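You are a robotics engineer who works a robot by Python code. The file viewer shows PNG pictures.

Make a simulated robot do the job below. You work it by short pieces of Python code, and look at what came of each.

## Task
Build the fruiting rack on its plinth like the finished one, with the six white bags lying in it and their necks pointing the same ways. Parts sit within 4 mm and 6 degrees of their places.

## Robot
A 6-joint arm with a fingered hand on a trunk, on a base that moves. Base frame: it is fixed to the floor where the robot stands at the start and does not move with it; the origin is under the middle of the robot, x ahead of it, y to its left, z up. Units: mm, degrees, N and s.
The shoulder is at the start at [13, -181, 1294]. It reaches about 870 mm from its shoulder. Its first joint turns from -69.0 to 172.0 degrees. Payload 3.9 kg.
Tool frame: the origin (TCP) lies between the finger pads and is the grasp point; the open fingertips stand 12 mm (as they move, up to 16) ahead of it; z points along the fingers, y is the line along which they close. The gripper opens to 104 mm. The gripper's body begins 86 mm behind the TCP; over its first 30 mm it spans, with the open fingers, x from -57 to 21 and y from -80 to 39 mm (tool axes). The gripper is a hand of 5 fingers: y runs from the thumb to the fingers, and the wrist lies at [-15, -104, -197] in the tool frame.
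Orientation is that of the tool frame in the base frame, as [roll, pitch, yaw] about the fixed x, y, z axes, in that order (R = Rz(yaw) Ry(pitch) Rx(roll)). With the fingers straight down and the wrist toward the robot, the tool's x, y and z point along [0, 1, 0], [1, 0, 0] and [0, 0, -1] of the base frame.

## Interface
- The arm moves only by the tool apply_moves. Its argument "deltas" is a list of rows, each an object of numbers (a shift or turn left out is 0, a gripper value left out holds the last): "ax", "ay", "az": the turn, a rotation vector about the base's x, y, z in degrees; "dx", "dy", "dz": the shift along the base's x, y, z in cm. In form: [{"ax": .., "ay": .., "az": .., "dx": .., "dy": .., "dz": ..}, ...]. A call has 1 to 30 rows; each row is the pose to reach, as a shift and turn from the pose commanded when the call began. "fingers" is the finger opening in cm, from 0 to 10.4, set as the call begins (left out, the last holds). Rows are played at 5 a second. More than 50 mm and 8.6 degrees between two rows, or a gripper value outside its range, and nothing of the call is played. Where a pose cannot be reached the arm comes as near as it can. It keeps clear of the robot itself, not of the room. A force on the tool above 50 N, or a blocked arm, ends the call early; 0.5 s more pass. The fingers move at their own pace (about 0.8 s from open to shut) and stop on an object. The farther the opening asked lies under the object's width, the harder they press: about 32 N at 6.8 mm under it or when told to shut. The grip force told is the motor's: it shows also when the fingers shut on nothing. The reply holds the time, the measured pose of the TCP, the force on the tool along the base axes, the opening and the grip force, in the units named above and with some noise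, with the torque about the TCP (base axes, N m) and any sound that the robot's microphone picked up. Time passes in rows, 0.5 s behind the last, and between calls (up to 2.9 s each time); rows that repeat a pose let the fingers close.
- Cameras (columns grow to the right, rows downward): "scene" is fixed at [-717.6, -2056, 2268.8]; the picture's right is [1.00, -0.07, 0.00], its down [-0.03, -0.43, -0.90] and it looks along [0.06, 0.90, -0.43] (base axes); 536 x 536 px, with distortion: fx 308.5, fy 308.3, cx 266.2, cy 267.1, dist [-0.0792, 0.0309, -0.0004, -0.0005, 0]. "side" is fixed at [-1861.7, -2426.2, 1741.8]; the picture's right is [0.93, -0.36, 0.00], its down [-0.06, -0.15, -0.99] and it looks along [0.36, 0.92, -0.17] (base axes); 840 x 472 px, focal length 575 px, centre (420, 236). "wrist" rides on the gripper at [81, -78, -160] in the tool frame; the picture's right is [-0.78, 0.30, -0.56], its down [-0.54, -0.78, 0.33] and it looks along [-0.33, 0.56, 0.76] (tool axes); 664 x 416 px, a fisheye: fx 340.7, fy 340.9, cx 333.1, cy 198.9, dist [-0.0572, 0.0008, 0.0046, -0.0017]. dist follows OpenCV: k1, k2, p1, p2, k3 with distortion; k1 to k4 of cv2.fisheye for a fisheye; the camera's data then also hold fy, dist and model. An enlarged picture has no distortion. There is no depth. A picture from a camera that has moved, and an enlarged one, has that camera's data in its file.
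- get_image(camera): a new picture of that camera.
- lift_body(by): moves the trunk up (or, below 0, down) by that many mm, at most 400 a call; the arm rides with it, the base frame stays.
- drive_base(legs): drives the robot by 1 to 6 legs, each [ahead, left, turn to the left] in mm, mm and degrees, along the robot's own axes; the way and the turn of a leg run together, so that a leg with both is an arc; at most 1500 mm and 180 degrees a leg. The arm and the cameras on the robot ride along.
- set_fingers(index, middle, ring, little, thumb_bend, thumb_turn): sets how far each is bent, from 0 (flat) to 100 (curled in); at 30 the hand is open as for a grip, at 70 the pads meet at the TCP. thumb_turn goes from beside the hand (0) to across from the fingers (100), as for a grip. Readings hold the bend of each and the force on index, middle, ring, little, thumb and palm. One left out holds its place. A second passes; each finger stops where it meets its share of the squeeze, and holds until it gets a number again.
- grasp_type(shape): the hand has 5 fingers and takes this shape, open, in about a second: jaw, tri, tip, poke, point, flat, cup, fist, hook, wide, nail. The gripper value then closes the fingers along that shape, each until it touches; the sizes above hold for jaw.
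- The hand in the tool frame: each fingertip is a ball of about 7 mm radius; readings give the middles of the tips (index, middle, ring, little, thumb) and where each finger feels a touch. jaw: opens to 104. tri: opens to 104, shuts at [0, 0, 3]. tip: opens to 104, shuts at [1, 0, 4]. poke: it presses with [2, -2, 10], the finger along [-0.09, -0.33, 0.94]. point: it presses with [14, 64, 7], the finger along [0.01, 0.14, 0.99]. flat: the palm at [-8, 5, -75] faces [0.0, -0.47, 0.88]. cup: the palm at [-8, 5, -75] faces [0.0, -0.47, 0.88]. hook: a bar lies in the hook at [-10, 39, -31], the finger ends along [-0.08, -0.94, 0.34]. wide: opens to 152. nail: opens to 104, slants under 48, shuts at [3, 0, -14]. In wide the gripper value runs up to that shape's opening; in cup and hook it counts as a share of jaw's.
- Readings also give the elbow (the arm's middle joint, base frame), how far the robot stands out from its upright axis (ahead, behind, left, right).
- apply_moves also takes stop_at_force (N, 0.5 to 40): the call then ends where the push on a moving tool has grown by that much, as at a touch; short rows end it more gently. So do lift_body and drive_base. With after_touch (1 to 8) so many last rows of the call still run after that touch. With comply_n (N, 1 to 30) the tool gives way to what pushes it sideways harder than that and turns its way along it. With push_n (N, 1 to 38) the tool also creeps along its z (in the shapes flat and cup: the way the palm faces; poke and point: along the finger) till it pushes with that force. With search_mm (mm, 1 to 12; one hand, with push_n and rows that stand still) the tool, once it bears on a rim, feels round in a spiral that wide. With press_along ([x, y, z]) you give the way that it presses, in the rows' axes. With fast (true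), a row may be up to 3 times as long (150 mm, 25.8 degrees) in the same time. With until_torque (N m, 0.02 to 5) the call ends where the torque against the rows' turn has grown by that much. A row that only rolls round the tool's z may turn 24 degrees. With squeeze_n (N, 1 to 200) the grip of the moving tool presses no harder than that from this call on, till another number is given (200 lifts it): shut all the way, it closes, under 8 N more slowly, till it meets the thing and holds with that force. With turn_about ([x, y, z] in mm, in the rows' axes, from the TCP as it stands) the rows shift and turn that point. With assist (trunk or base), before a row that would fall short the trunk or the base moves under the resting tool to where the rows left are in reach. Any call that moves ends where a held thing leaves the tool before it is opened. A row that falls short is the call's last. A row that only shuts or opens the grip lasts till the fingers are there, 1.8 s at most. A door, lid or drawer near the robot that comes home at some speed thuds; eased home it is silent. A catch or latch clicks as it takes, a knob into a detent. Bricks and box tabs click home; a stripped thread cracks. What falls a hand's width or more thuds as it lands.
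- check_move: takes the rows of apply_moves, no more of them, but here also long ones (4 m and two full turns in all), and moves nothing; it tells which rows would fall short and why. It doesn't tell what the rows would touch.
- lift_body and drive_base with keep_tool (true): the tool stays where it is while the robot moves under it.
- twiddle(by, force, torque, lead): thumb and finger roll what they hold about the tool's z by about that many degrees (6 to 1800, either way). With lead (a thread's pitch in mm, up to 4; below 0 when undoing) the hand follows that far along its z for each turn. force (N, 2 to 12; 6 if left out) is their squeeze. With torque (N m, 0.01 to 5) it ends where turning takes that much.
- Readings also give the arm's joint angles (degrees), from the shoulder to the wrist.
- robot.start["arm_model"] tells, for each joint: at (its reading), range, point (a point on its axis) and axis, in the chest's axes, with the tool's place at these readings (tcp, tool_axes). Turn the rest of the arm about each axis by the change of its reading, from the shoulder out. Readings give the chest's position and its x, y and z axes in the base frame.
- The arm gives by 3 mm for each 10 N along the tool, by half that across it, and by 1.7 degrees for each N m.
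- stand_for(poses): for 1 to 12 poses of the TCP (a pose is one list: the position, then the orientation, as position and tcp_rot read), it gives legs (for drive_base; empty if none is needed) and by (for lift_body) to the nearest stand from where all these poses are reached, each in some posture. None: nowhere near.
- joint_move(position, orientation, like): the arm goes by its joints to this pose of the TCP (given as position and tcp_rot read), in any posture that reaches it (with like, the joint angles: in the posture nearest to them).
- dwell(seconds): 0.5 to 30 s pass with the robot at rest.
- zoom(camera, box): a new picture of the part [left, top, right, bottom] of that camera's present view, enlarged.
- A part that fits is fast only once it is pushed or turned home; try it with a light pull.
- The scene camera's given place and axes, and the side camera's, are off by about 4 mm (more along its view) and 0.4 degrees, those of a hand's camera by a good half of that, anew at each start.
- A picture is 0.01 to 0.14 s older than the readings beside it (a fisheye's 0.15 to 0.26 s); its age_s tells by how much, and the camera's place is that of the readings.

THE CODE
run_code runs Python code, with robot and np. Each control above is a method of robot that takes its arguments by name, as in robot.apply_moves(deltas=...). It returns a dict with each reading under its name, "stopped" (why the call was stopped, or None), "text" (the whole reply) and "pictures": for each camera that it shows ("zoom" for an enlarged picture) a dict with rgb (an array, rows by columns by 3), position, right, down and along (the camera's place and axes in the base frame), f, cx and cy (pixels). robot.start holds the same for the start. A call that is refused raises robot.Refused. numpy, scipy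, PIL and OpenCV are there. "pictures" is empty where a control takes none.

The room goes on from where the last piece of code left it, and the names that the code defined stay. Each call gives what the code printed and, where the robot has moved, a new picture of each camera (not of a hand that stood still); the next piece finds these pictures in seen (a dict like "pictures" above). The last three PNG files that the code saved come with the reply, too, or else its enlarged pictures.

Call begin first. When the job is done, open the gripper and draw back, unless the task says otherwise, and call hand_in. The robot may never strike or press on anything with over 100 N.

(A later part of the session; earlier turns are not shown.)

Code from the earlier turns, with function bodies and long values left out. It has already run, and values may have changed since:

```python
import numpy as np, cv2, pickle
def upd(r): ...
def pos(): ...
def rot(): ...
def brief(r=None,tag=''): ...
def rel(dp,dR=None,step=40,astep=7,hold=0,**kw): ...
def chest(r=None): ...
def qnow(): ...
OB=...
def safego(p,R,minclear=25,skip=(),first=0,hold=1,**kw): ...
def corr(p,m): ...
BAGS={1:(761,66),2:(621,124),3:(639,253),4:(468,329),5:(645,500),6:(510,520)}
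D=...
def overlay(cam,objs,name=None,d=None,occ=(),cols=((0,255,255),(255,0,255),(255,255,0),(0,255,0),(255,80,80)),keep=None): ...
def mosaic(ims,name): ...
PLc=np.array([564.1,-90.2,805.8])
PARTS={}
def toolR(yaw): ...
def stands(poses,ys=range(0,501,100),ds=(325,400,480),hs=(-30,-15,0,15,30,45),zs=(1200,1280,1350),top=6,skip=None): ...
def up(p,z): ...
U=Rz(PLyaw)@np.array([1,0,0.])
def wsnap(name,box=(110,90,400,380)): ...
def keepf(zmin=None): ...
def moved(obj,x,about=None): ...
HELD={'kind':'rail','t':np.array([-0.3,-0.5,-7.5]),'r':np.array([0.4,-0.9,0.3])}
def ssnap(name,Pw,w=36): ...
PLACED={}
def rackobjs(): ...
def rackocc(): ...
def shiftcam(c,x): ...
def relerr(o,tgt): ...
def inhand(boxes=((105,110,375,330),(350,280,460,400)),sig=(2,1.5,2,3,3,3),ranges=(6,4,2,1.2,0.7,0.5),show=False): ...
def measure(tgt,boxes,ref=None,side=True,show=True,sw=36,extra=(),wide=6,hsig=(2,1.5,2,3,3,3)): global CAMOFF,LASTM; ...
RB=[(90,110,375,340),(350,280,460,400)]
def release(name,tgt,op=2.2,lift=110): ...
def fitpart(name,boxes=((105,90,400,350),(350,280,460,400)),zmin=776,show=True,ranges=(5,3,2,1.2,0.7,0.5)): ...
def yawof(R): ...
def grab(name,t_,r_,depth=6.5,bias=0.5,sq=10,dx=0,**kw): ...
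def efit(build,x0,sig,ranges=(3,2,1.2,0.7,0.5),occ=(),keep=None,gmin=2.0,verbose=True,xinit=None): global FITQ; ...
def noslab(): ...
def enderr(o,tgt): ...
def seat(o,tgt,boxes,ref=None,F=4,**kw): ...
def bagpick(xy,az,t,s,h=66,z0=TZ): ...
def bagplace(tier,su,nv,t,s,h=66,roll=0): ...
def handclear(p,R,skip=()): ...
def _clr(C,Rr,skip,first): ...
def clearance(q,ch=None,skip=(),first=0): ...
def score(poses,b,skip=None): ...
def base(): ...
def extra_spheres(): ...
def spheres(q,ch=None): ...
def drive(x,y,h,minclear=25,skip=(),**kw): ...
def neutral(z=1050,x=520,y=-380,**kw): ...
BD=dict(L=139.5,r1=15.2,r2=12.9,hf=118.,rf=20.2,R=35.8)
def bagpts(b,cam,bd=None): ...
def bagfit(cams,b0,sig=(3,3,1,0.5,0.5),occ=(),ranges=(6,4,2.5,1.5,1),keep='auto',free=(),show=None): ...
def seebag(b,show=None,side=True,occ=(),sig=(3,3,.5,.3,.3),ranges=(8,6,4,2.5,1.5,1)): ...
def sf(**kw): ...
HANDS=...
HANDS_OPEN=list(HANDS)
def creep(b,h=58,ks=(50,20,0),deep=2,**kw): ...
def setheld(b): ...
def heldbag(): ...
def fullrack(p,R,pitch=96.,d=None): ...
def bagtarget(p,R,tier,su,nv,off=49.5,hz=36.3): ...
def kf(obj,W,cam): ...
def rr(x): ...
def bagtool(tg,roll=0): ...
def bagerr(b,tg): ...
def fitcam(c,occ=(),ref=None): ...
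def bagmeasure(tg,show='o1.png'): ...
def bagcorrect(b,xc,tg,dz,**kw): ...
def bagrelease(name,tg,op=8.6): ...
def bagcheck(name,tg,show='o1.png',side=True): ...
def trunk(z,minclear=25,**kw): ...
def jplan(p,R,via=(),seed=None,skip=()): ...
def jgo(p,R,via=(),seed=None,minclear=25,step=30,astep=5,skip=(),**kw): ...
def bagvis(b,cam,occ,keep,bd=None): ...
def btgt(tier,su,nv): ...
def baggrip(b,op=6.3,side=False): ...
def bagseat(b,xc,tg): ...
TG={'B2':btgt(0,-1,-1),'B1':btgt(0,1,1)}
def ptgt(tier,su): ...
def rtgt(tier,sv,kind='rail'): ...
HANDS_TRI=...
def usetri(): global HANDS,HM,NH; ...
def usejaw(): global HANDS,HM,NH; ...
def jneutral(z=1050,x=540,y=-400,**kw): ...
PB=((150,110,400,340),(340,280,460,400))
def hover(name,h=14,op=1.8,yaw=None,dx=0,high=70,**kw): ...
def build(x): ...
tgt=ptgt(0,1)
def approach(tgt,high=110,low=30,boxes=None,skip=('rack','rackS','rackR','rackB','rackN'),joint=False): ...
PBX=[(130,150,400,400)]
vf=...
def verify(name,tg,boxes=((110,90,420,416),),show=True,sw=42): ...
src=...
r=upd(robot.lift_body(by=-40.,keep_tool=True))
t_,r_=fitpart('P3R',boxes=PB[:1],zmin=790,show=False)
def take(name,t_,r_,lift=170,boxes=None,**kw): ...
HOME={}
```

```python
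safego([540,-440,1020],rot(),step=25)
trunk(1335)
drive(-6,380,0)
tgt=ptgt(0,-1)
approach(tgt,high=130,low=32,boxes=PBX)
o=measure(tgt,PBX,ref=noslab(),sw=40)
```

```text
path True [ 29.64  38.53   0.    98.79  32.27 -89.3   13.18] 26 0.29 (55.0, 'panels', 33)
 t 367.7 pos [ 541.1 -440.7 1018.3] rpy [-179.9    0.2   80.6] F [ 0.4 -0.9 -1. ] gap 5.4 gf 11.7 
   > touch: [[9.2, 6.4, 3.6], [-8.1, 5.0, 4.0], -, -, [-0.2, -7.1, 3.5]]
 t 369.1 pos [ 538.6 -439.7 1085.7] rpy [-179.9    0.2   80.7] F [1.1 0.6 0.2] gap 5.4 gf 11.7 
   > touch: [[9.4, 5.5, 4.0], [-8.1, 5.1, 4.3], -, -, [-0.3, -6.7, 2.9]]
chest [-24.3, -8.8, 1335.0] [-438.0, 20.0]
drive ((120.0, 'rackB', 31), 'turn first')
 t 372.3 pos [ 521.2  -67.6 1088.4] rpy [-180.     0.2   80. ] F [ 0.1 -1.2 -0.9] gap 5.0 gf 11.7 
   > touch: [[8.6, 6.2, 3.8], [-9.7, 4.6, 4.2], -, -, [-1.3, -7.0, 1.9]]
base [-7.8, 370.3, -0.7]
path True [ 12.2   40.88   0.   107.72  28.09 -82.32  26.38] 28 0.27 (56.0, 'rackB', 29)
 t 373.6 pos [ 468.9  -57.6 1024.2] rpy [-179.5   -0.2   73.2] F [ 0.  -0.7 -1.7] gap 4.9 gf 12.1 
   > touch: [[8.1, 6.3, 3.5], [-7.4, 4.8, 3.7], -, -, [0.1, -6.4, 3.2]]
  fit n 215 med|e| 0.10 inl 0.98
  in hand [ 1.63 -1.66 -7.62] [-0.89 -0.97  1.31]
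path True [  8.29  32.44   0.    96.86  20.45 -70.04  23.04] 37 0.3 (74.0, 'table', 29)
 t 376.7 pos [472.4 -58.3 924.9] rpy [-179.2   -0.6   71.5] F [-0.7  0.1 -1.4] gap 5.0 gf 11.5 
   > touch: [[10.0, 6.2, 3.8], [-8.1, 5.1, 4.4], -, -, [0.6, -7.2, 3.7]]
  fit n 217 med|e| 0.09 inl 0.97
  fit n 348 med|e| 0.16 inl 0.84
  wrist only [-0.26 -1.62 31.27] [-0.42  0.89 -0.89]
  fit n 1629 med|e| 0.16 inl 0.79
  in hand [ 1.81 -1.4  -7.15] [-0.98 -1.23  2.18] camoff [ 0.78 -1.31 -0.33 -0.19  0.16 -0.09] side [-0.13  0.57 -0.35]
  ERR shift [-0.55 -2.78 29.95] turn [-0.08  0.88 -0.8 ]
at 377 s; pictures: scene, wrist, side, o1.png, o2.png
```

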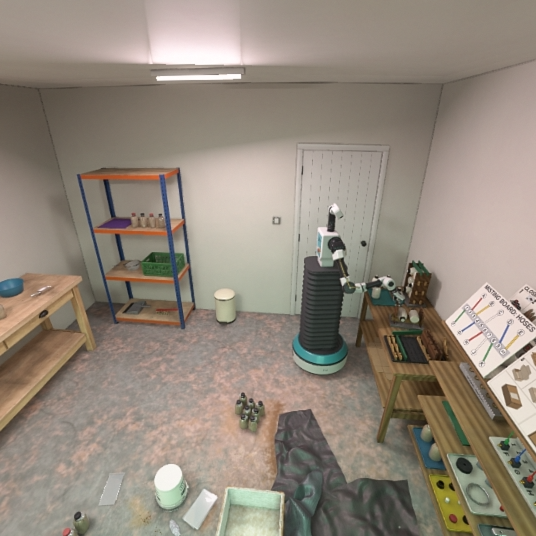

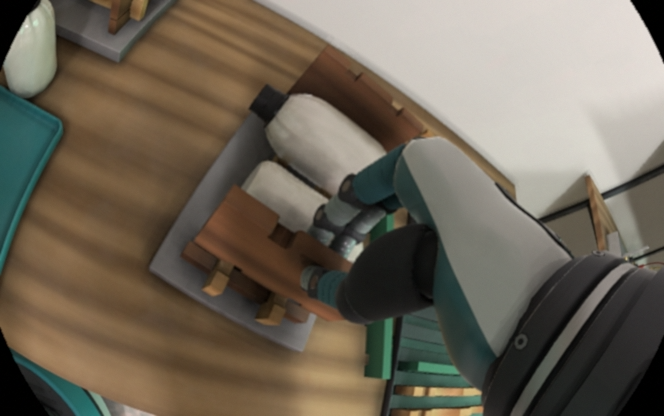

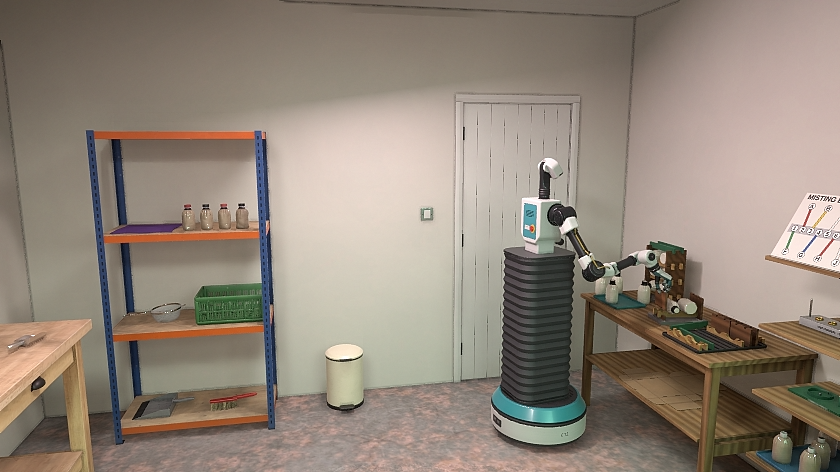

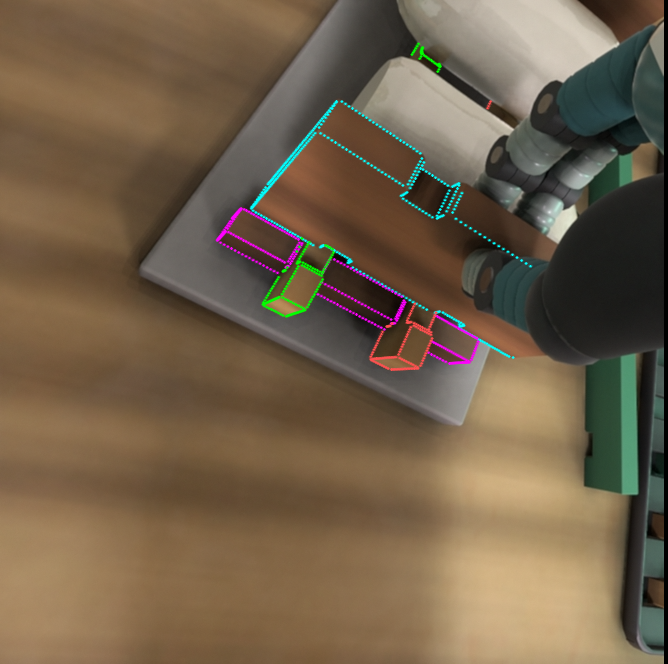

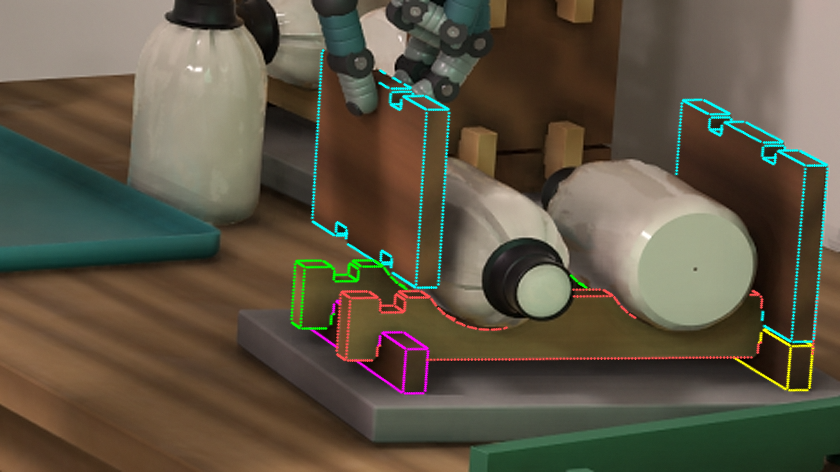

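```python
o=seat(o,tgt,PBX,sw=40)
e=enderr(o,tgt)
if np.abs(e[:,2]).max()<1.5:
    release('P3R',tgt,lift=100); HELD['kind']=None; TG['P3R']=tgt; verify('P3R',tgt)
    OB['rackP2']=(list(PLc-100*U+[0,0,48]),-20,[6,65,48])
```

```text
t 378.2 pos [469.9 -54.7 914.3] rpy [-179.4   -1.7   72. ] F [-0.9  0.6 -0.9] gap 5.0 gf 12.1 
   > touch: [[9.1, 6.3, 3.8], [-8.1, 5.4, 4.3], -, -, [-0.5, -7.1, 3.1]]
  fit n 212 med|e| 0.07 inl 0.98
  fit n 278 med|e| 0.15 inl 0.81
  wrist only [ 0.97  0.49 21.29] [-0.46  0.06 -0.46]
  fit n 1489 med|e| 0.15 inl 0.81
  in hand [ 1.78 -1.3  -6.89] [-0.9  -1.32  2.19] camoff [ 0.97 -2.69  0.96 -0.19  0.01 -0.1 ] side [0.07 0.67 0.08]
  ERR shift [ 0.57  0.11 20.41] turn [-0.32 -0.2  -0.33]
  ends [ 0.87 -0.55 20.51  0.87 -0.23 20.31]
 t 379.6 pos [470.9 -56.2 907.6] rpy [-178.8   -1.7   72.7] F [ 0.1  0.6 -1. ] gap 5.7 gf 12.2 
   > touch: [[9.1, 5.8, 3.8], [-8.1, 5.0, 2.9], -, -, [1.1, -7.3, 3.2]]
  fit n 215 med|e| 0.12 inl 0.95
  fit n 259 med|e| 0.17 inl 0.82
  wrist only [ 0.57  1.07 13.37] [ 0.63  0.53 -1.3 ]
  fit n 1435 med|e| 0.18 inl 0.78
  in hand [ 2.13 -1.16 -7.07] [-0.5  -1.78  3.56] camoff [-0.76 -2.09 -0.61 -0.17  0.07 -0.3 ] side [-0.24  0.24 -0.23]
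  ERR shift [-0.18  0.3  12.34] turn [ 0.76  0.32 -1.17]
  ends [-0.67  0.92 12.19 -0.66  2.06 12.5 ]
 t 380.8 pos [469.9 -56.3 904.6] rpy [-179.7   -1.9   73.4] F [-0.3 -1.  -0.8] gap 5.6 gf 11.9 
   > touch: [[9.7, 6.2, 4.8], [-8.1, 4.6, 2.8], -, -, [0.5, -6.9, 2.7]]
  fit n 213 med|e| 0.13 inl 0.94
  fit n 249 med|e| 0.15 inl 0.83
  wrist only [ 0.71 -0.15 10.45] [-0.31  0.28 -0.43]
  fit n 1425 med|e| 0.17 inl 0.79
  in hand [ 2.1  -1.16 -6.92] [-0.53 -1.84  3.6 ] camoff [ 1.45 -1.93 -0.44 -0.09 -0.01  0.  ] side [-0.21  0.59 -0.47]
  ERR shift [ 0.19 -0.67  9.35] turn [-0.2   0.03 -0.24]
  ends [ 0.14 -1.1   9.34  0.14 -0.87  9.37]
 t 381.3 pos [471.4 -55.4 905.8] rpy [-179.6   -2.    74.1] F [0.  0.5 0. ] gap 5.6 gf 11.3 
   > touch: [[9.1, 5.8, 3.9], [-7.9, 4.6, 3.2], -, -, [1.5, -6.4, 2.9]]
  fit n 215 med|e| 0.12 inl 0.97
  fit n 257 med|e| 0.16 inl 0.80
  wrist only [ 0.31  0.15 10.46] [-0.27  0.26 -0.3 ]
  fit n 1440 med|e| 0.17 inl 0.77
  in hand [ 2.23 -1.15 -7.54] [-0.65 -1.88  3.19] camoff [-0.59 -2.87 -0.55 -0.09 -0.05 -0.64] side [-0.35  0.54 -0.74]
  ERR shift [ 0.07 -0.19 11.06] turn [-0.26 -0.05  0.24]
  ends [ 0.15 -0.48 11.08  0.15 -0.72 11.04]
 t 384.1 pos [470.3 -56.2 895.8] rpy [-179.6   -2.    74. ] F [-0.1 -0.9  0.1] gap 5.7 gf 11.9 STOP:stopped in row 10: the force on the tool changed by as much as was asked; the commanded pose now lies on the row's line, as far along as the tool got
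   > touch: [[9.0, 6.3, 4.3], [-8.0, 5.3, 2.9], -, -, [-0.3, -6.8, 2.5]]
  fit n 197 med|e| 0.15 inl 0.87
  fit n 241 med|e| 0.13 inl 0.85
  wrist only [-0.08  0.27  0.01] [-0.78  0.25 -0.06]
  fit n 1322 med|e| 0.16 inl 0.78
  in hand [ 2.04 -1.3  -7.38] [-0.56 -1.84  3.36] camoff [ 0.64 -2.17 -1.39 -0.1   0.18 -0.11] side [-0.05  0.63 -0.09]
  ERR shift [-0.17 -0.22  0.07] turn [ 0.04 -0.01  0.49]
  FINAL ends [-0.17  0.08  0.07 -0.16 -0.4   0.07]
 t 385.7 pos [470.2 -56.  895.7] rpy [-179.6   -2.    74. ] F [ 1.  -0.7  0.4] gap 20.8 gf 0.1 
 t 386.9 pos [470.5 -56.6 913.3] rpy [-179.6   -2.    74. ] F [ 0.1 -0.6 -0.5] gap 20.8 gf 0.0 
 t 388.2 pos [471.4 -56.3 995.2] rpy [-179.6   -2.    74. ] F [ 0.6 -0.5 -0.3] gap 20.8 gf 0.1 
  fit n 816 med|e| 0.24 inl 0.62
  fit n 1763 med|e| 0.20 inl 0.69
  VERIFY P3R shift [-0.26  0.43  0.25] turn [-0.45 -0.09  0.37]
at 388 s; pictures: scene, wrist, side, o2.png, o1.png
```

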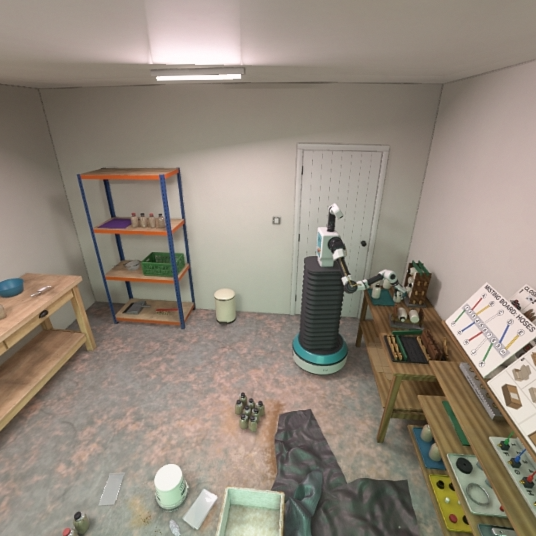

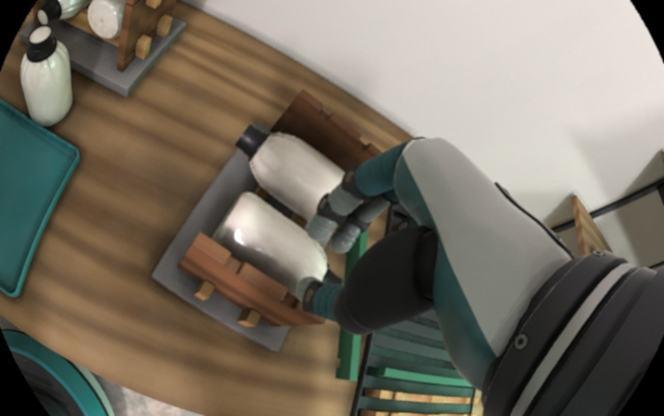

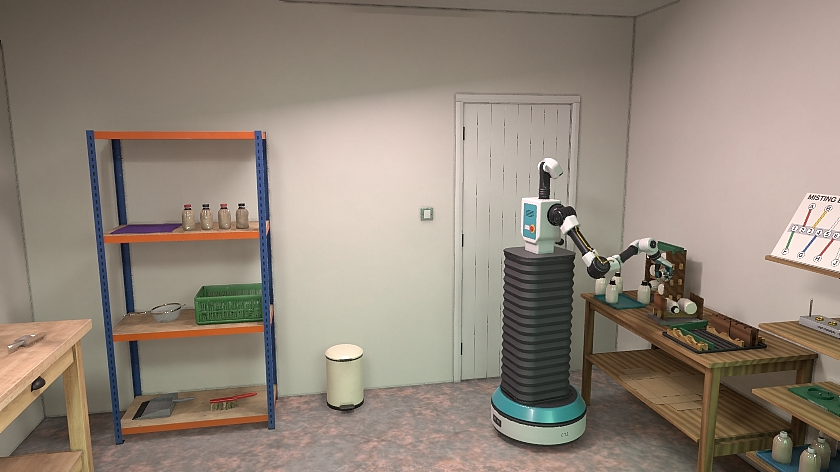

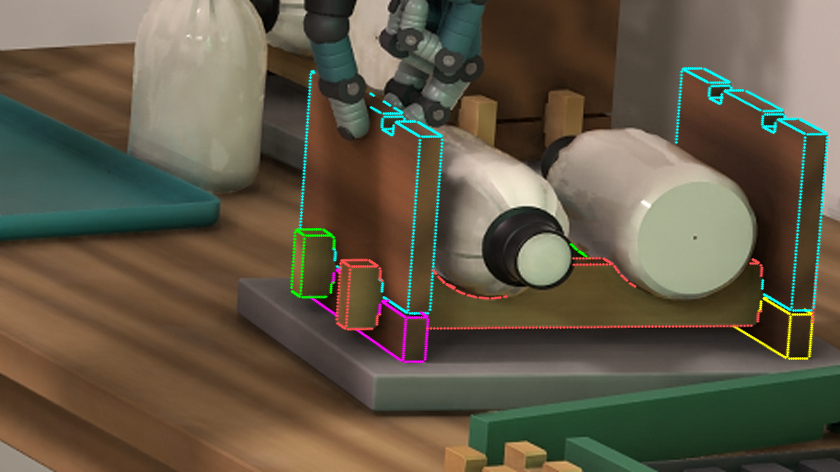

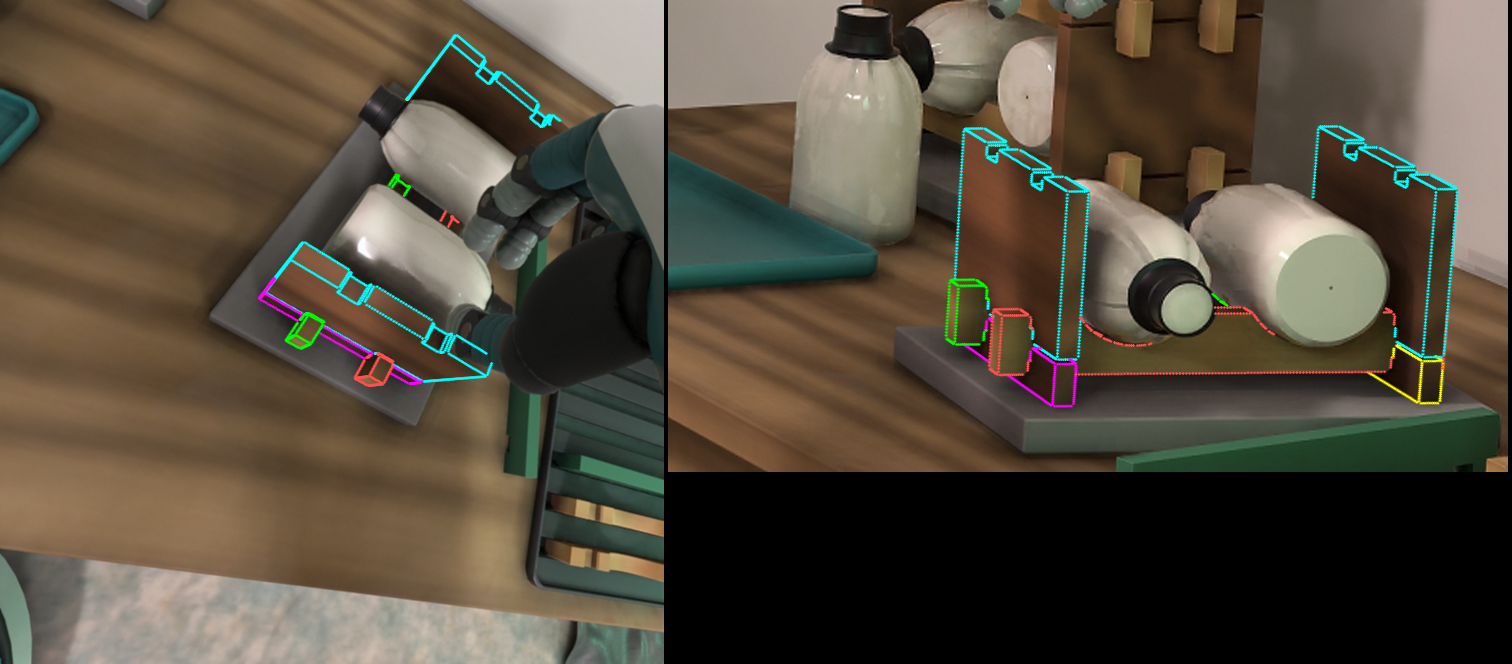

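```python
import os,glob
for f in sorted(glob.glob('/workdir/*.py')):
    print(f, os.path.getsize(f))
import inspect
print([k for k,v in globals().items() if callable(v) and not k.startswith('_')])
```

```text
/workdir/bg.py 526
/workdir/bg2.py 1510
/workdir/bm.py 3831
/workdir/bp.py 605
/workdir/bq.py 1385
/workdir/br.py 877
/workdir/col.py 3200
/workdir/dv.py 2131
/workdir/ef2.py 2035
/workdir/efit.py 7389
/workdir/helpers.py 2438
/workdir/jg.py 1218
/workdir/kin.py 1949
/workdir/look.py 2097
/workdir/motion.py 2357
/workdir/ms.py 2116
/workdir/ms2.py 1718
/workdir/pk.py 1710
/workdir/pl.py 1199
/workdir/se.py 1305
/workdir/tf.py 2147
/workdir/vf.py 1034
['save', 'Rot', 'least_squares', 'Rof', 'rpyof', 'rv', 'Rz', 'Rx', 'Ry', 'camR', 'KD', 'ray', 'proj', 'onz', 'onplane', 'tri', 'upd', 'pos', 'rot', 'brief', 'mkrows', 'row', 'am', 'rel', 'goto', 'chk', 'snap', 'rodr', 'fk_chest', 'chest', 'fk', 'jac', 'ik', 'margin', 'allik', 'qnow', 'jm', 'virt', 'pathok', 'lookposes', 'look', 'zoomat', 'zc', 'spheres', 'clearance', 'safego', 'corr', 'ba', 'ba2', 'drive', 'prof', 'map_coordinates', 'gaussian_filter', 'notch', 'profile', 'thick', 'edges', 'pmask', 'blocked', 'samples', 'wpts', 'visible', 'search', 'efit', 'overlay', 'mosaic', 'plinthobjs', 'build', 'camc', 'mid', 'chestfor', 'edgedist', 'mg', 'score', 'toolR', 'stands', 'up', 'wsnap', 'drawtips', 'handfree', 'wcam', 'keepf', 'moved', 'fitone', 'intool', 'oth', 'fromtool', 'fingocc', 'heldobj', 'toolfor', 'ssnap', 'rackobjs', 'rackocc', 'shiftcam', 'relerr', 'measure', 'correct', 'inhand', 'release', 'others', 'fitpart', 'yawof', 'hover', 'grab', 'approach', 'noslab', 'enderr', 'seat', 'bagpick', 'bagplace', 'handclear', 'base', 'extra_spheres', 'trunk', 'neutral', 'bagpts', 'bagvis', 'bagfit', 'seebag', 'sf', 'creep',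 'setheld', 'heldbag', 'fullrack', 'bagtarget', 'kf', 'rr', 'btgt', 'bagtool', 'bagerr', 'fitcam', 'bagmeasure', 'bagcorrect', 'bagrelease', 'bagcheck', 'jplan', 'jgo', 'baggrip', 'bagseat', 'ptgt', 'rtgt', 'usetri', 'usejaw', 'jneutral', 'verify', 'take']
at 388 s; pictures: none, as the robot has not moved
```

```python
np.set_printoptions(precision=1,suppress=True,linewidth=200)
for k,v in OB.items(): print(k,np.array(v[0]),round(v[1],1),np.array(v[2]))
print()
for k,v in PARTS.items(): print(k,v[0],v[1],round(yawof(v),1) if True else '')
print(BAGS); print(HOME); print(D); print(BD)
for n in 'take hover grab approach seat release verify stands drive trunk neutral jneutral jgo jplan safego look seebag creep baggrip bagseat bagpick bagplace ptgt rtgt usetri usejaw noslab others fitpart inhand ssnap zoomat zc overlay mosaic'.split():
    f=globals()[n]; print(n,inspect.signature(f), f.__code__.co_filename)
print(PB,PBX,RB)
```

```text
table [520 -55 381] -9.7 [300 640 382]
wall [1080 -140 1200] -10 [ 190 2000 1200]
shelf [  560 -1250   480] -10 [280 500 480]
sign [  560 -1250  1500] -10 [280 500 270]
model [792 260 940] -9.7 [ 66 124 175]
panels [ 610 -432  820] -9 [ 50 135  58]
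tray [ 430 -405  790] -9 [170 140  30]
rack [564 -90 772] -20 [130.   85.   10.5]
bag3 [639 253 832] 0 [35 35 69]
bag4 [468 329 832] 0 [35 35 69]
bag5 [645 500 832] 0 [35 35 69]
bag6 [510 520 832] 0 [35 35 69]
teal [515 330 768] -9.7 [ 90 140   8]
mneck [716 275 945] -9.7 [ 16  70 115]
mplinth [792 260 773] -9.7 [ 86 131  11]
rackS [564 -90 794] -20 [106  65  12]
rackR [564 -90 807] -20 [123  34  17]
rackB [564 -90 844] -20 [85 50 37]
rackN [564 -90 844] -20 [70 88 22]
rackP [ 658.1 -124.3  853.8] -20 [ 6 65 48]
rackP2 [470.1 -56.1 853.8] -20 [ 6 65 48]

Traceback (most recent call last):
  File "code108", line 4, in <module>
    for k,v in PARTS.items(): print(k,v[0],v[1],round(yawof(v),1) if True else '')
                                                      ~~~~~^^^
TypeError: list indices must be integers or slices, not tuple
at 388 s; pictures: none, as the robot has not moved
```

```python
for k,v in PARTS.items(): print(k,v[0],v[1],round(yawof(v[2]),1))
print(BAGS); print(HOME); print(D); print(BD)
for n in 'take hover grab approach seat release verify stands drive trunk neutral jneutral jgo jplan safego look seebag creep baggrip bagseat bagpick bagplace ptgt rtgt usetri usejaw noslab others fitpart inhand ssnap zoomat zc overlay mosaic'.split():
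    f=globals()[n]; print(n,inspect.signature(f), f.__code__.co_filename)
print(PB,PBX,RB)
print(os.listdir('/workdir')[:80])
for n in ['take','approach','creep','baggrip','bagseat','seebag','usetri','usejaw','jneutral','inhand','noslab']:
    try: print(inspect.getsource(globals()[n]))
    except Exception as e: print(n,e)
```

```text
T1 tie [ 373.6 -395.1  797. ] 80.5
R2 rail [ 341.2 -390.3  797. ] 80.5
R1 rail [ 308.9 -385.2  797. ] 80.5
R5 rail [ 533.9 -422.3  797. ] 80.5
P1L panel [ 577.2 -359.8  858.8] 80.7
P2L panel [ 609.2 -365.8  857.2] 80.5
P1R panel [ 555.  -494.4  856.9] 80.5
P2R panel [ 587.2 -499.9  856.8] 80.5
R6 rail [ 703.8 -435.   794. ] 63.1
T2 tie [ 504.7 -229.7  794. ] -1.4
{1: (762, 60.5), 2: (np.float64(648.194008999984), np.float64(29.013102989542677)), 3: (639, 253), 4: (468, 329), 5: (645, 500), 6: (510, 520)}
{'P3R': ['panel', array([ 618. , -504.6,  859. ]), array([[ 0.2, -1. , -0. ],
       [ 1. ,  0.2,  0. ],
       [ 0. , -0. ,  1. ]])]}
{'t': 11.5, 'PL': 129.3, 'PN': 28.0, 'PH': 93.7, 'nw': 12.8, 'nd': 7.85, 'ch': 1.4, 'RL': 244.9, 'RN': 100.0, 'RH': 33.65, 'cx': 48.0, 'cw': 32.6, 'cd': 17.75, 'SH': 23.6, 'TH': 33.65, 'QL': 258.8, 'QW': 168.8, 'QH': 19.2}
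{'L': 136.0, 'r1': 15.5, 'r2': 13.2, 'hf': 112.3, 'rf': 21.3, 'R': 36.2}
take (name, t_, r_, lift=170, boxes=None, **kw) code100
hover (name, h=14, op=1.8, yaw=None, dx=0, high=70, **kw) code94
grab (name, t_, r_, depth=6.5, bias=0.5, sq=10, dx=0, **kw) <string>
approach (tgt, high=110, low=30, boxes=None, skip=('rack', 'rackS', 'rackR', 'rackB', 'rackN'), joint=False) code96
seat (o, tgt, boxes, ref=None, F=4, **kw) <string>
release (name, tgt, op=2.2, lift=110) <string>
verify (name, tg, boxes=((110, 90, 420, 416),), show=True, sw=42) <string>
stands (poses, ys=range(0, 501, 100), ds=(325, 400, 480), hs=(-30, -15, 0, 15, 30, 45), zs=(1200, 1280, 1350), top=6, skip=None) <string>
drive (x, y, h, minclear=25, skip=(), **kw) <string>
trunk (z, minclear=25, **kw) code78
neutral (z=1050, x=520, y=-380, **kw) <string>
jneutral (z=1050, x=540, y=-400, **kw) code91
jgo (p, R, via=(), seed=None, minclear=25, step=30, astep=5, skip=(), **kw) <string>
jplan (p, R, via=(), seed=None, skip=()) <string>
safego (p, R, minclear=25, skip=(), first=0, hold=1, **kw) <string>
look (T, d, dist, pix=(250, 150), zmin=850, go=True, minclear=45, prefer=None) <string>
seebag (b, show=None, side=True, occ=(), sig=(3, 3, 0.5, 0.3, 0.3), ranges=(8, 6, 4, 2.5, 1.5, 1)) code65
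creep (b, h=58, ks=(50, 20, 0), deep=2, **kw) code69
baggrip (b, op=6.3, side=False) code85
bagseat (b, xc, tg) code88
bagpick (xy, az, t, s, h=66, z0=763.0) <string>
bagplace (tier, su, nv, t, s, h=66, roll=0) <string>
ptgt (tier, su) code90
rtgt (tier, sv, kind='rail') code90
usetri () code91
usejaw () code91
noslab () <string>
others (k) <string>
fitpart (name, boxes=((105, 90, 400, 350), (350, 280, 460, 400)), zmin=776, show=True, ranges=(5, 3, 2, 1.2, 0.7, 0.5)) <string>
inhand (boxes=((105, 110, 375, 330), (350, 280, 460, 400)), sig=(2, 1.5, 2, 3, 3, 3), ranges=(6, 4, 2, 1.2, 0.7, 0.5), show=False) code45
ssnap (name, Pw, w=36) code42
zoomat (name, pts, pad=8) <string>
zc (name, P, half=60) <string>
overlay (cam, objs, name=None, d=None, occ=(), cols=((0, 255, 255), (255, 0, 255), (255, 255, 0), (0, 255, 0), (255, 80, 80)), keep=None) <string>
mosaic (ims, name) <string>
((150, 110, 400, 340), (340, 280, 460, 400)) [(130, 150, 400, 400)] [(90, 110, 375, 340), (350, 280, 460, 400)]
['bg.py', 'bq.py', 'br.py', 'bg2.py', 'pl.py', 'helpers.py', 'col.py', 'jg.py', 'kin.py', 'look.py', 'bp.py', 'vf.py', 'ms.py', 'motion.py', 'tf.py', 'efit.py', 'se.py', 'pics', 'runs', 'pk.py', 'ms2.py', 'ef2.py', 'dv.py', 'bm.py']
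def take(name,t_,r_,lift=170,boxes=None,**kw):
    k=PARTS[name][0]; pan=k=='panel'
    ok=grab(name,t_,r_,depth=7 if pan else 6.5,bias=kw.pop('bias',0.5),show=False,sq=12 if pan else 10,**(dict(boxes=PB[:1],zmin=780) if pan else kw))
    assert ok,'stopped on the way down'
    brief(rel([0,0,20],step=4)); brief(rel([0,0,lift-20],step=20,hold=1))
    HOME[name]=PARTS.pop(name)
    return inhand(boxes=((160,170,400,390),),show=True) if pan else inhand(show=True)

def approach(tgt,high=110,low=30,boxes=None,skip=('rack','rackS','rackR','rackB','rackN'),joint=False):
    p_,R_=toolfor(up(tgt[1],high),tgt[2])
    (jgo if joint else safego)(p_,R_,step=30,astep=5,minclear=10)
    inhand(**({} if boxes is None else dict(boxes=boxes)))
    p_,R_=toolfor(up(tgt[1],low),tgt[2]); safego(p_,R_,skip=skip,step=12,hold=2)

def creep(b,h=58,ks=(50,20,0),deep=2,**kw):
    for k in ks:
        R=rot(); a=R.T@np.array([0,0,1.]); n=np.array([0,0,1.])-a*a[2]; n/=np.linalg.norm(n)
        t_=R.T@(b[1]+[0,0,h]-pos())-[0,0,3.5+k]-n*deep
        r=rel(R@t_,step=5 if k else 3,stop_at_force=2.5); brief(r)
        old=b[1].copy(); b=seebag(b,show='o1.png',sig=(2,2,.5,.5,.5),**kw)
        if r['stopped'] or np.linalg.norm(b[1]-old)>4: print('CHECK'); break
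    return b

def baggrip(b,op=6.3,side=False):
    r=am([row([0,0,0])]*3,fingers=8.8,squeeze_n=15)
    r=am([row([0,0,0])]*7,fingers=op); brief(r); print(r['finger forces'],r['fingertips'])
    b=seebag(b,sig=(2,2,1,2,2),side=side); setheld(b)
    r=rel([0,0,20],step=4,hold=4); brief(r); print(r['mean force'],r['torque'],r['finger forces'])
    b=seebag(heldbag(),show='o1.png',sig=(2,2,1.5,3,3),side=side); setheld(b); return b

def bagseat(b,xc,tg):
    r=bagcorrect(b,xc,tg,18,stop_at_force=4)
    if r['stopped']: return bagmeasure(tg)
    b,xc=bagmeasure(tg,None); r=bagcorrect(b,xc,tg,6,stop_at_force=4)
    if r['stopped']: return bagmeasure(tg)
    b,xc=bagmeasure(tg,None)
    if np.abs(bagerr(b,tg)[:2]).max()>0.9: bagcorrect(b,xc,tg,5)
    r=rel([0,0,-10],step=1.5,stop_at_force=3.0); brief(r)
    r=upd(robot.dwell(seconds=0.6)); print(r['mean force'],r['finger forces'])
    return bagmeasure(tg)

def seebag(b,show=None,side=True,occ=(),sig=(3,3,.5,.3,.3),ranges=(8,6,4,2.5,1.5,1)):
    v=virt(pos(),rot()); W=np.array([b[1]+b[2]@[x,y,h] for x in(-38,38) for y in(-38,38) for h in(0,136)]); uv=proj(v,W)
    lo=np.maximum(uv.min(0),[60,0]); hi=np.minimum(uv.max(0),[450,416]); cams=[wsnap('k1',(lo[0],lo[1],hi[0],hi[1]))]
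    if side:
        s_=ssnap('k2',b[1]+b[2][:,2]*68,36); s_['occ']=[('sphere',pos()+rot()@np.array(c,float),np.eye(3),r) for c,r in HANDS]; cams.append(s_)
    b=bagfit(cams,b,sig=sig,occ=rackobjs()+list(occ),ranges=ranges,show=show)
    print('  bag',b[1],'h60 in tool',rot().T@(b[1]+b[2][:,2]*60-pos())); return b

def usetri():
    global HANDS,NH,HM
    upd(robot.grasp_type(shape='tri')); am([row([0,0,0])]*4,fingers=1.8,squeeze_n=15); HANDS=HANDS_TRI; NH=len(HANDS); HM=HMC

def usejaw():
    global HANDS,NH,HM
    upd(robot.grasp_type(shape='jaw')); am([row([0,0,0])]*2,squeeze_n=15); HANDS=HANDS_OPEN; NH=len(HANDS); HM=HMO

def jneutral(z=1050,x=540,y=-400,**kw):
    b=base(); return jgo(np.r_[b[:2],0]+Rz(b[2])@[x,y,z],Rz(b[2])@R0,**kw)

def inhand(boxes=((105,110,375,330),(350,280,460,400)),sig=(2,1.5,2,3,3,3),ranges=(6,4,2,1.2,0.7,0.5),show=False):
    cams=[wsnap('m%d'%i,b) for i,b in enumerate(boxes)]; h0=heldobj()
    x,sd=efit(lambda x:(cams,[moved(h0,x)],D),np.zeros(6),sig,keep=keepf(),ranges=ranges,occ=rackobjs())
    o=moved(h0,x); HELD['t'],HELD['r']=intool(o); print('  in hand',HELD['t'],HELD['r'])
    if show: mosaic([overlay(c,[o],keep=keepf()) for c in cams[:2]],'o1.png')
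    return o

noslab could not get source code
at 388 s; pictures: none, as the robot has not moved
```

```python
import time
print(HANDS_TRI); print(HANDS_OPEN)
a=ssnap('v1',np.array([560,-100,830.]),150)
mosaic([a['rgb']],'o1.png')
print(qnow(),base(),chest()[0])
```

```text
[([0, -16, 2], 9), ([9, 16, 3], 9), ([-9, 16, 3], 9), ([0, 30, -22], 17), ([0, 42, -50], 20), ([0, -24, -25], 13), ([0, -38, -60], 18), ([-32, 15, -55], 22), ([-15, 25, -95], 38), ([-15, -30, -115], 42), ([-15, -70, -160], 48), ([-15, -104, -197], 55), ([81, -78, -160], 26), ([45, -85, -175], 26)]
[([0, -57, 2], 9), ([6, 57, 3], 9), ([-11, 57, 3], 9), ([-28, 57, 0], 9), ([-42, 55, -17], 9), ([0, 60, -25], 16), ([-35, 58, -45], 18), ([0, 56, -55], 20), ([0, -54, -25], 13), ([0, -52, -60], 18), ([-15, 25, -95], 38), ([-15, -30, -115], 42), ([-15, -70, -160], 48), ([-15, -104, -197], 55), ([81, -78, -160], 26), ([45, -85, -175], 26)]
[ 10.2  39.    0.  105.7  27.7 -78.   25.4] [ -7.8 370.2  -0.7] [ -38.2  369.3 1333.9]
at 388 s; pictures: o1.png
```

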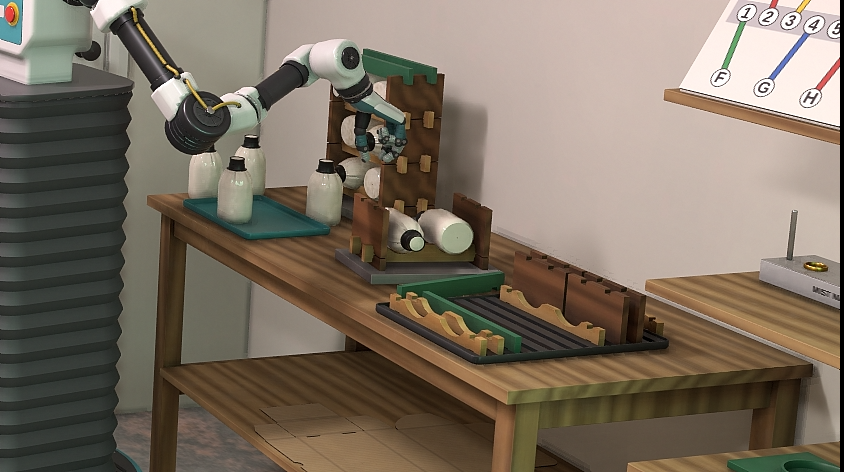

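```python
OB['panels']=([582,-430,820],-9.5,[24,135,42])
c=PARTS['R6'][1]; Rg=toolR(63.1)
poses=[(up(c,-6),Rg),(up(c,130),Rg),(up(c,200),Rg)]
print(stands(poses,ys=(-50,0,50),ds=(318,340),hs=(-15,0,15,30),zs=(1150,1200,1240,1280,1320),skip=('tray',),top=8))
for n in('T1','R2'):
    c=PARTS[n][1]; Rg=toolR(80.5)
    print(n,stands([(up(c,-6),Rg),(up(c,130),Rg),(up(c,170),Rg)],ys=(-50,0,50,100),ds=(330,400,470),hs=(-15,0,15),zs=(1280,1345),skip=('tray',),top=6))
# placing tier-1 rails
poses=[]
for sv in(1,-1):
    t=rtgt(1,sv); poses+=[(up(t[1],-6),toolR(160)),(up(t[1],90),toolR(160))]
print(stands(poses,ys=(0,50,100,150,200,250),ds=(320,360,400),hs=(0,15,30,45),zs=(1300,1350),skip=('rack','rackS','rackR'),top=8))
```

```text
[(18.7, 17, 50, 15, 1150), (18.7, 8, 0, 15, 1200), (18.7, 8, 0, 15, 1150), (18.7, 0, -50, 15, 1200), (18.7, 0, -50, 15, 1150), (18.7, -23, -50, 15, 1150), (np.float64(18.2), -23, -50, 30, 1240), (np.float64(16.8), -23, -50, 30, 1200)]
T1 [(np.float64(33.4), -137, 50, 0, 1280), (np.float64(32.9), 13, 100, -15, 1345), (np.float64(31.7), -137, 50, 0, 1345), (np.float64(31.0), -75, 0, 0, 1345), (np.float64(30.9), -146, 0, 0, 1280), (np.float64(29.8), -58, 100, -15, 1280)]
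R2 [(np.float64(34.8), -137, 50, 0, 1345), (np.float64(31.7), -58, 100, -15, 1280), (np.float64(30.9), -146, 0, 0, 1280), (np.float64(29.7), -129, 100, 0, 1345), (np.float64(29.1), -58, 100, -15, 1345), (np.float64(29.1), -146, 0, 0, 1345)]
[(np.float64(29.5), -75, 0, 30, 1350), (np.float64(25.9), -34, 0, 30, 1350), (np.float64(25.8), 32, 150, 15, 1350), (np.float64(25.5), 0, 200, 15, 1350), (np.float64(24.6), -66, 50, 30, 1350), (np.float64(24.6), -75, 0, 30, 1300), (np.float64(22.9), -9, 150, 15, 1350), (np.float64(22.6), 8, 250, 15, 1350)]
at 388 s; pictures: none, as the robot has not moved
```

```python
brief(rel([0,0,90],step=30))
jneutral(z=1130,x=540,y=-400)
drive(5,0,15)
print(pos(),qnow())
```

```text
t 389.3 pos [ 469.4  -57.8 1084. ] rpy [-179.6   -2.    74. ] F [-0.7  1.4  0.2] gap 20.8 gf 0.2 
jplan [ 35.7  35.2   0.   99.5  35.4 -96.3   5.7] clear (173.0, 'rackP2', 2) sv [0.2 0.2 0.2 0.2 0.2 0.3 0.3 0.3 0.3 0.3]
 t 391.2 pos [ 525.2  -40.4 1125.9] rpy [-180.    -0.1   89. ] F [-0.4  0.5  0.2] gap 20.8 gf 0.1 
[ 35.5  35.3   0.  100.   35.1 -96.5   6.1]
drive ((170.0, 'wall', 8), 'move first')
 t 395.5 pos [ 632.  -252.1 1126.5] rpy [-179.9   -0.1  104.5] F [0.5 0.  0.1] gap 20.8 gf 0.0 
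base [3.6, 3.2, 14.8]
[ 632.  -252.1 1126.5] [ 35.5  35.2   0.   99.9  35.1 -96.6   6.1]
at 395 s; pictures: scene, wrist, side
```

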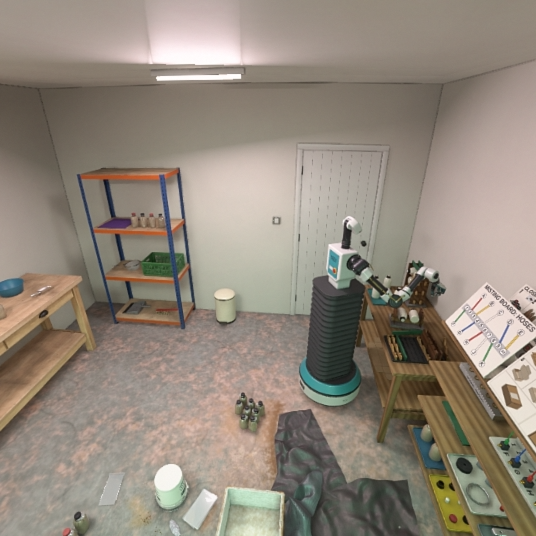

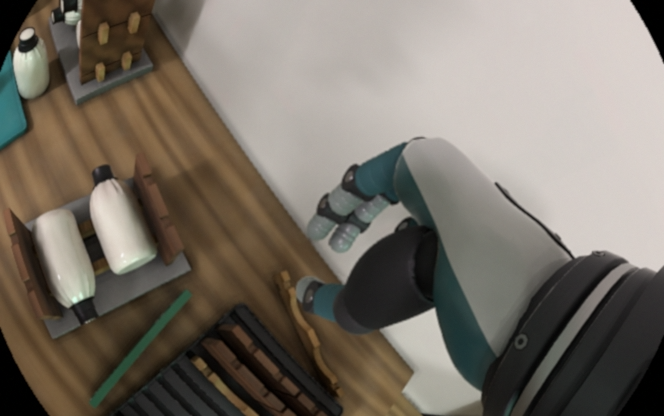

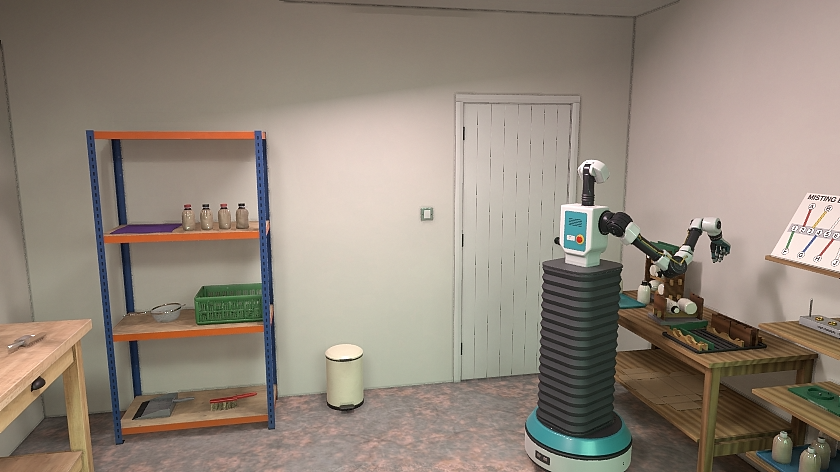

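```python
c=PARTS['R6'][1]; Rg=toolR(63.1)
safego(np.r_[c[0]-20,c[1]+20,1110],Rg,step=35,astep=6)
trunk(1200)
safego(up(c,110),Rg,step=25,hold=2,fingers=1.8)
t_,r_=fitpart('R6',zmin=764,ranges=(10,8,5,3,2,1.2,0.7,0.5))
```

```text
path True [ 44.   38.9   0.   71.1  14.2 -85.   25. ] 21 0.28 (92.0, 'wall', 4)
 t 397.4 pos [ 681.8 -414.7 1111.4] rpy [180.    0.1  62.9] F [0.5 0.3 0.4] gap 20.8 gf 0.0 
 t 399.7 pos [ 683.1 -416.   977.8] rpy [180.    0.2  63.1] F [-0.1 -0.1  0.1] gap 20.8 gf 0.2 
chest [-4.5, -4.7, 1200.2] [-304.0, 153.0]
path True [ 43.4  38.8   0.   63.1  15.2 -73.5  24.5] 34 0.26 (69.0, 'wall', 4)
 t 401.0 pos [ 704.  -434.7  902.9] rpy [179.8  -0.1  63.1] F [-0.1 -0.1  0. ] gap 16.7 gf 0.1 
  fit n 371 med|e| 0.18 inl 0.74
  d [ 0.5 -0.  -0.9 -0.7 -0.1  0.3] sd [0.1 0.1 0.2 0.2 0.1 0. ]
   R6 [ 704.  -434.6  793.1] in tool [ -0.1  -0.4 109.8] [-0.5 -0.  -0.3]
at 401 s; pictures: scene, wrist, side, o1.png
```

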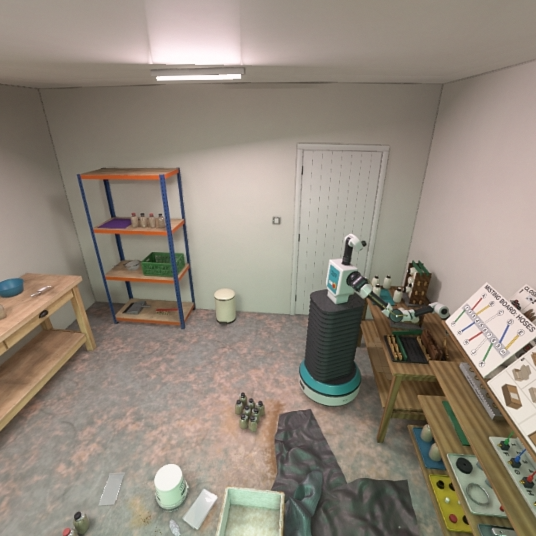

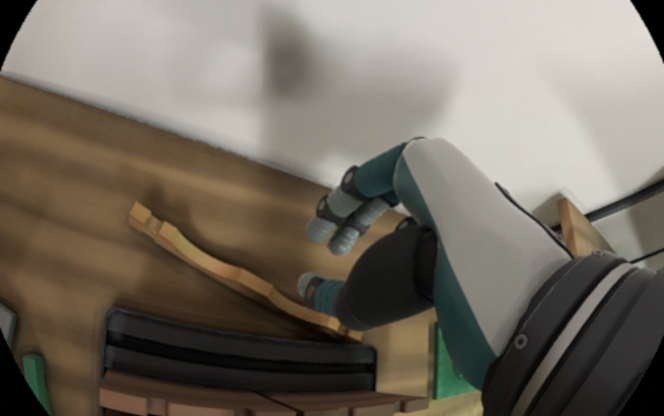

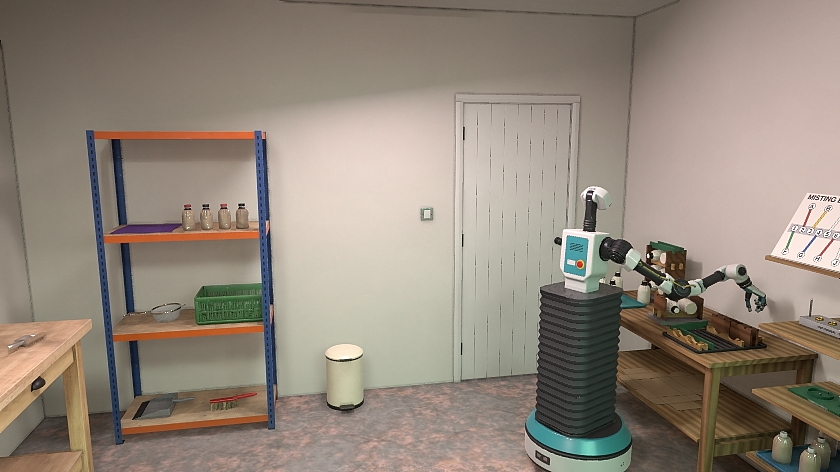

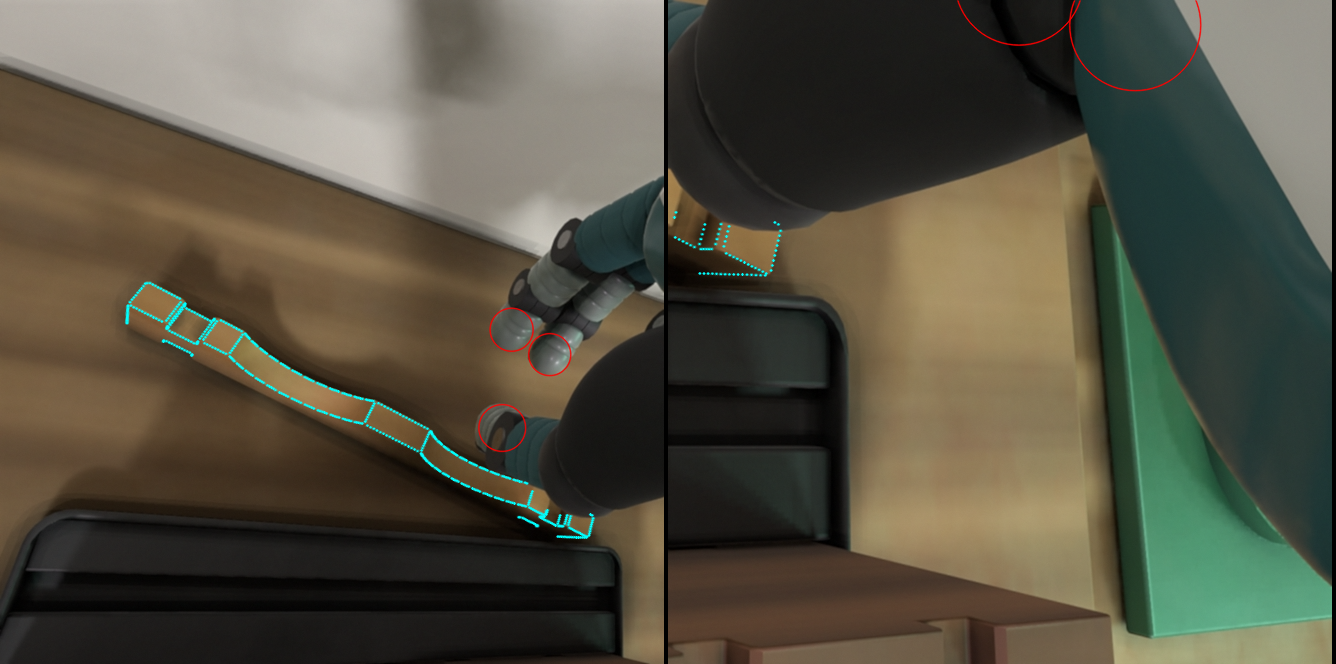

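```python
c=PARTS['R6'][1]; Rg=toolR(yawof(PARTS['R6'][2]))
safego(up(c,14),Rg,skip=('tray','table'),step=20,hold=2,minclear=15)
t_,r_=fitpart('R6',zmin=766,show=False)
o=take('R6',t_,r_,lift=170,zmin=766)
```

```text
path True [ 40.7  34.6   0.   50.9  12.7 -58.6  24.3] 46 0.23 (43.0, 'panels', 6)
 t 402.7 pos [ 703.2 -434.6  806.6] rpy [-180.    -0.1   63.1] F [-0.4 -0.8  0.2] gap 16.7 gf 0.0 
  fit n 267 med|e| 0.14 inl 0.96
  d [ 0.1  0.2 -0.8  0.1 -0.   0.1] sd [0.1 0.1 0.2 0.3 0.1 0.1]
   R6 [ 703.8 -434.4  792.3] in tool [ 0.4  0.5 14.3] [-0.6  0.  -0.3]
 t 403.5 pos [ 705.1 -434.1  803.4] rpy [-179.8   -0.2   63.6] F [ 0.  -0.4  0.3] gap 16.7 gf 0.2 
  fit n 268 med|e| 0.13 inl 0.95
  d [ 0.1 -0.1  1.5 -0.  -0.  -0. ] sd [0.1 0.1 0.2 0.3 0.1 0.1]
   R6 [ 703.9 -434.3  793.8] in tool [-0.7 -0.9  9.6] [-0.8 -0.1  0.2]
 t 405.1 pos [ 704.5 -433.6  787. ] rpy [-179.8   -0.2   63.6] F [-0.1  1.2 -0.1] gap 16.7 gf 0.1 
 t 406.9 pos [ 703.7 -434.7  786.3] rpy [-179.8   -0.2   63.6] F [-1.2 -0.1 -0.2] gap 8.0 gf 10.3 
   > touch: [[8.4, 6.3, 3.8], [-8.2, 6.3, 3.5], -, -, [0.1, -6.0, 3.5]]
[5.2, 4.6, 0.0, 0.0, 9.8, 0.0]
 t 408.3 pos [ 704.1 -434.3  806.4] rpy [-179.9   -0.2   63.6] F [-0.3 -0.4 -0.2] gap 8.0 gf 10.1 
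   > touch: [[7.8, 5.6, 4.2], [-8.9, 5.6, 2.5], -, -, [0.2, -5.6, 2.9]]
 t 410.3 pos [ 703.9 -433.6  957.4] rpy [-179.8   -0.1   63.6] F [-0.2  0.   0.2] gap 8.0 gf 10.0 
   > touch: [[8.3, 5.8, 3.3], [-7.4, 6.6, 3.6], -, -, [0.2, -5.7, 2.7]]
  fit n 252 med|e| 0.06 inl 0.98
  in hand [-1.5  0.6 -8. ] [ 3.  -0.1 -0.5]
at 410 s; pictures: scene, wrist, side, o1.png
```

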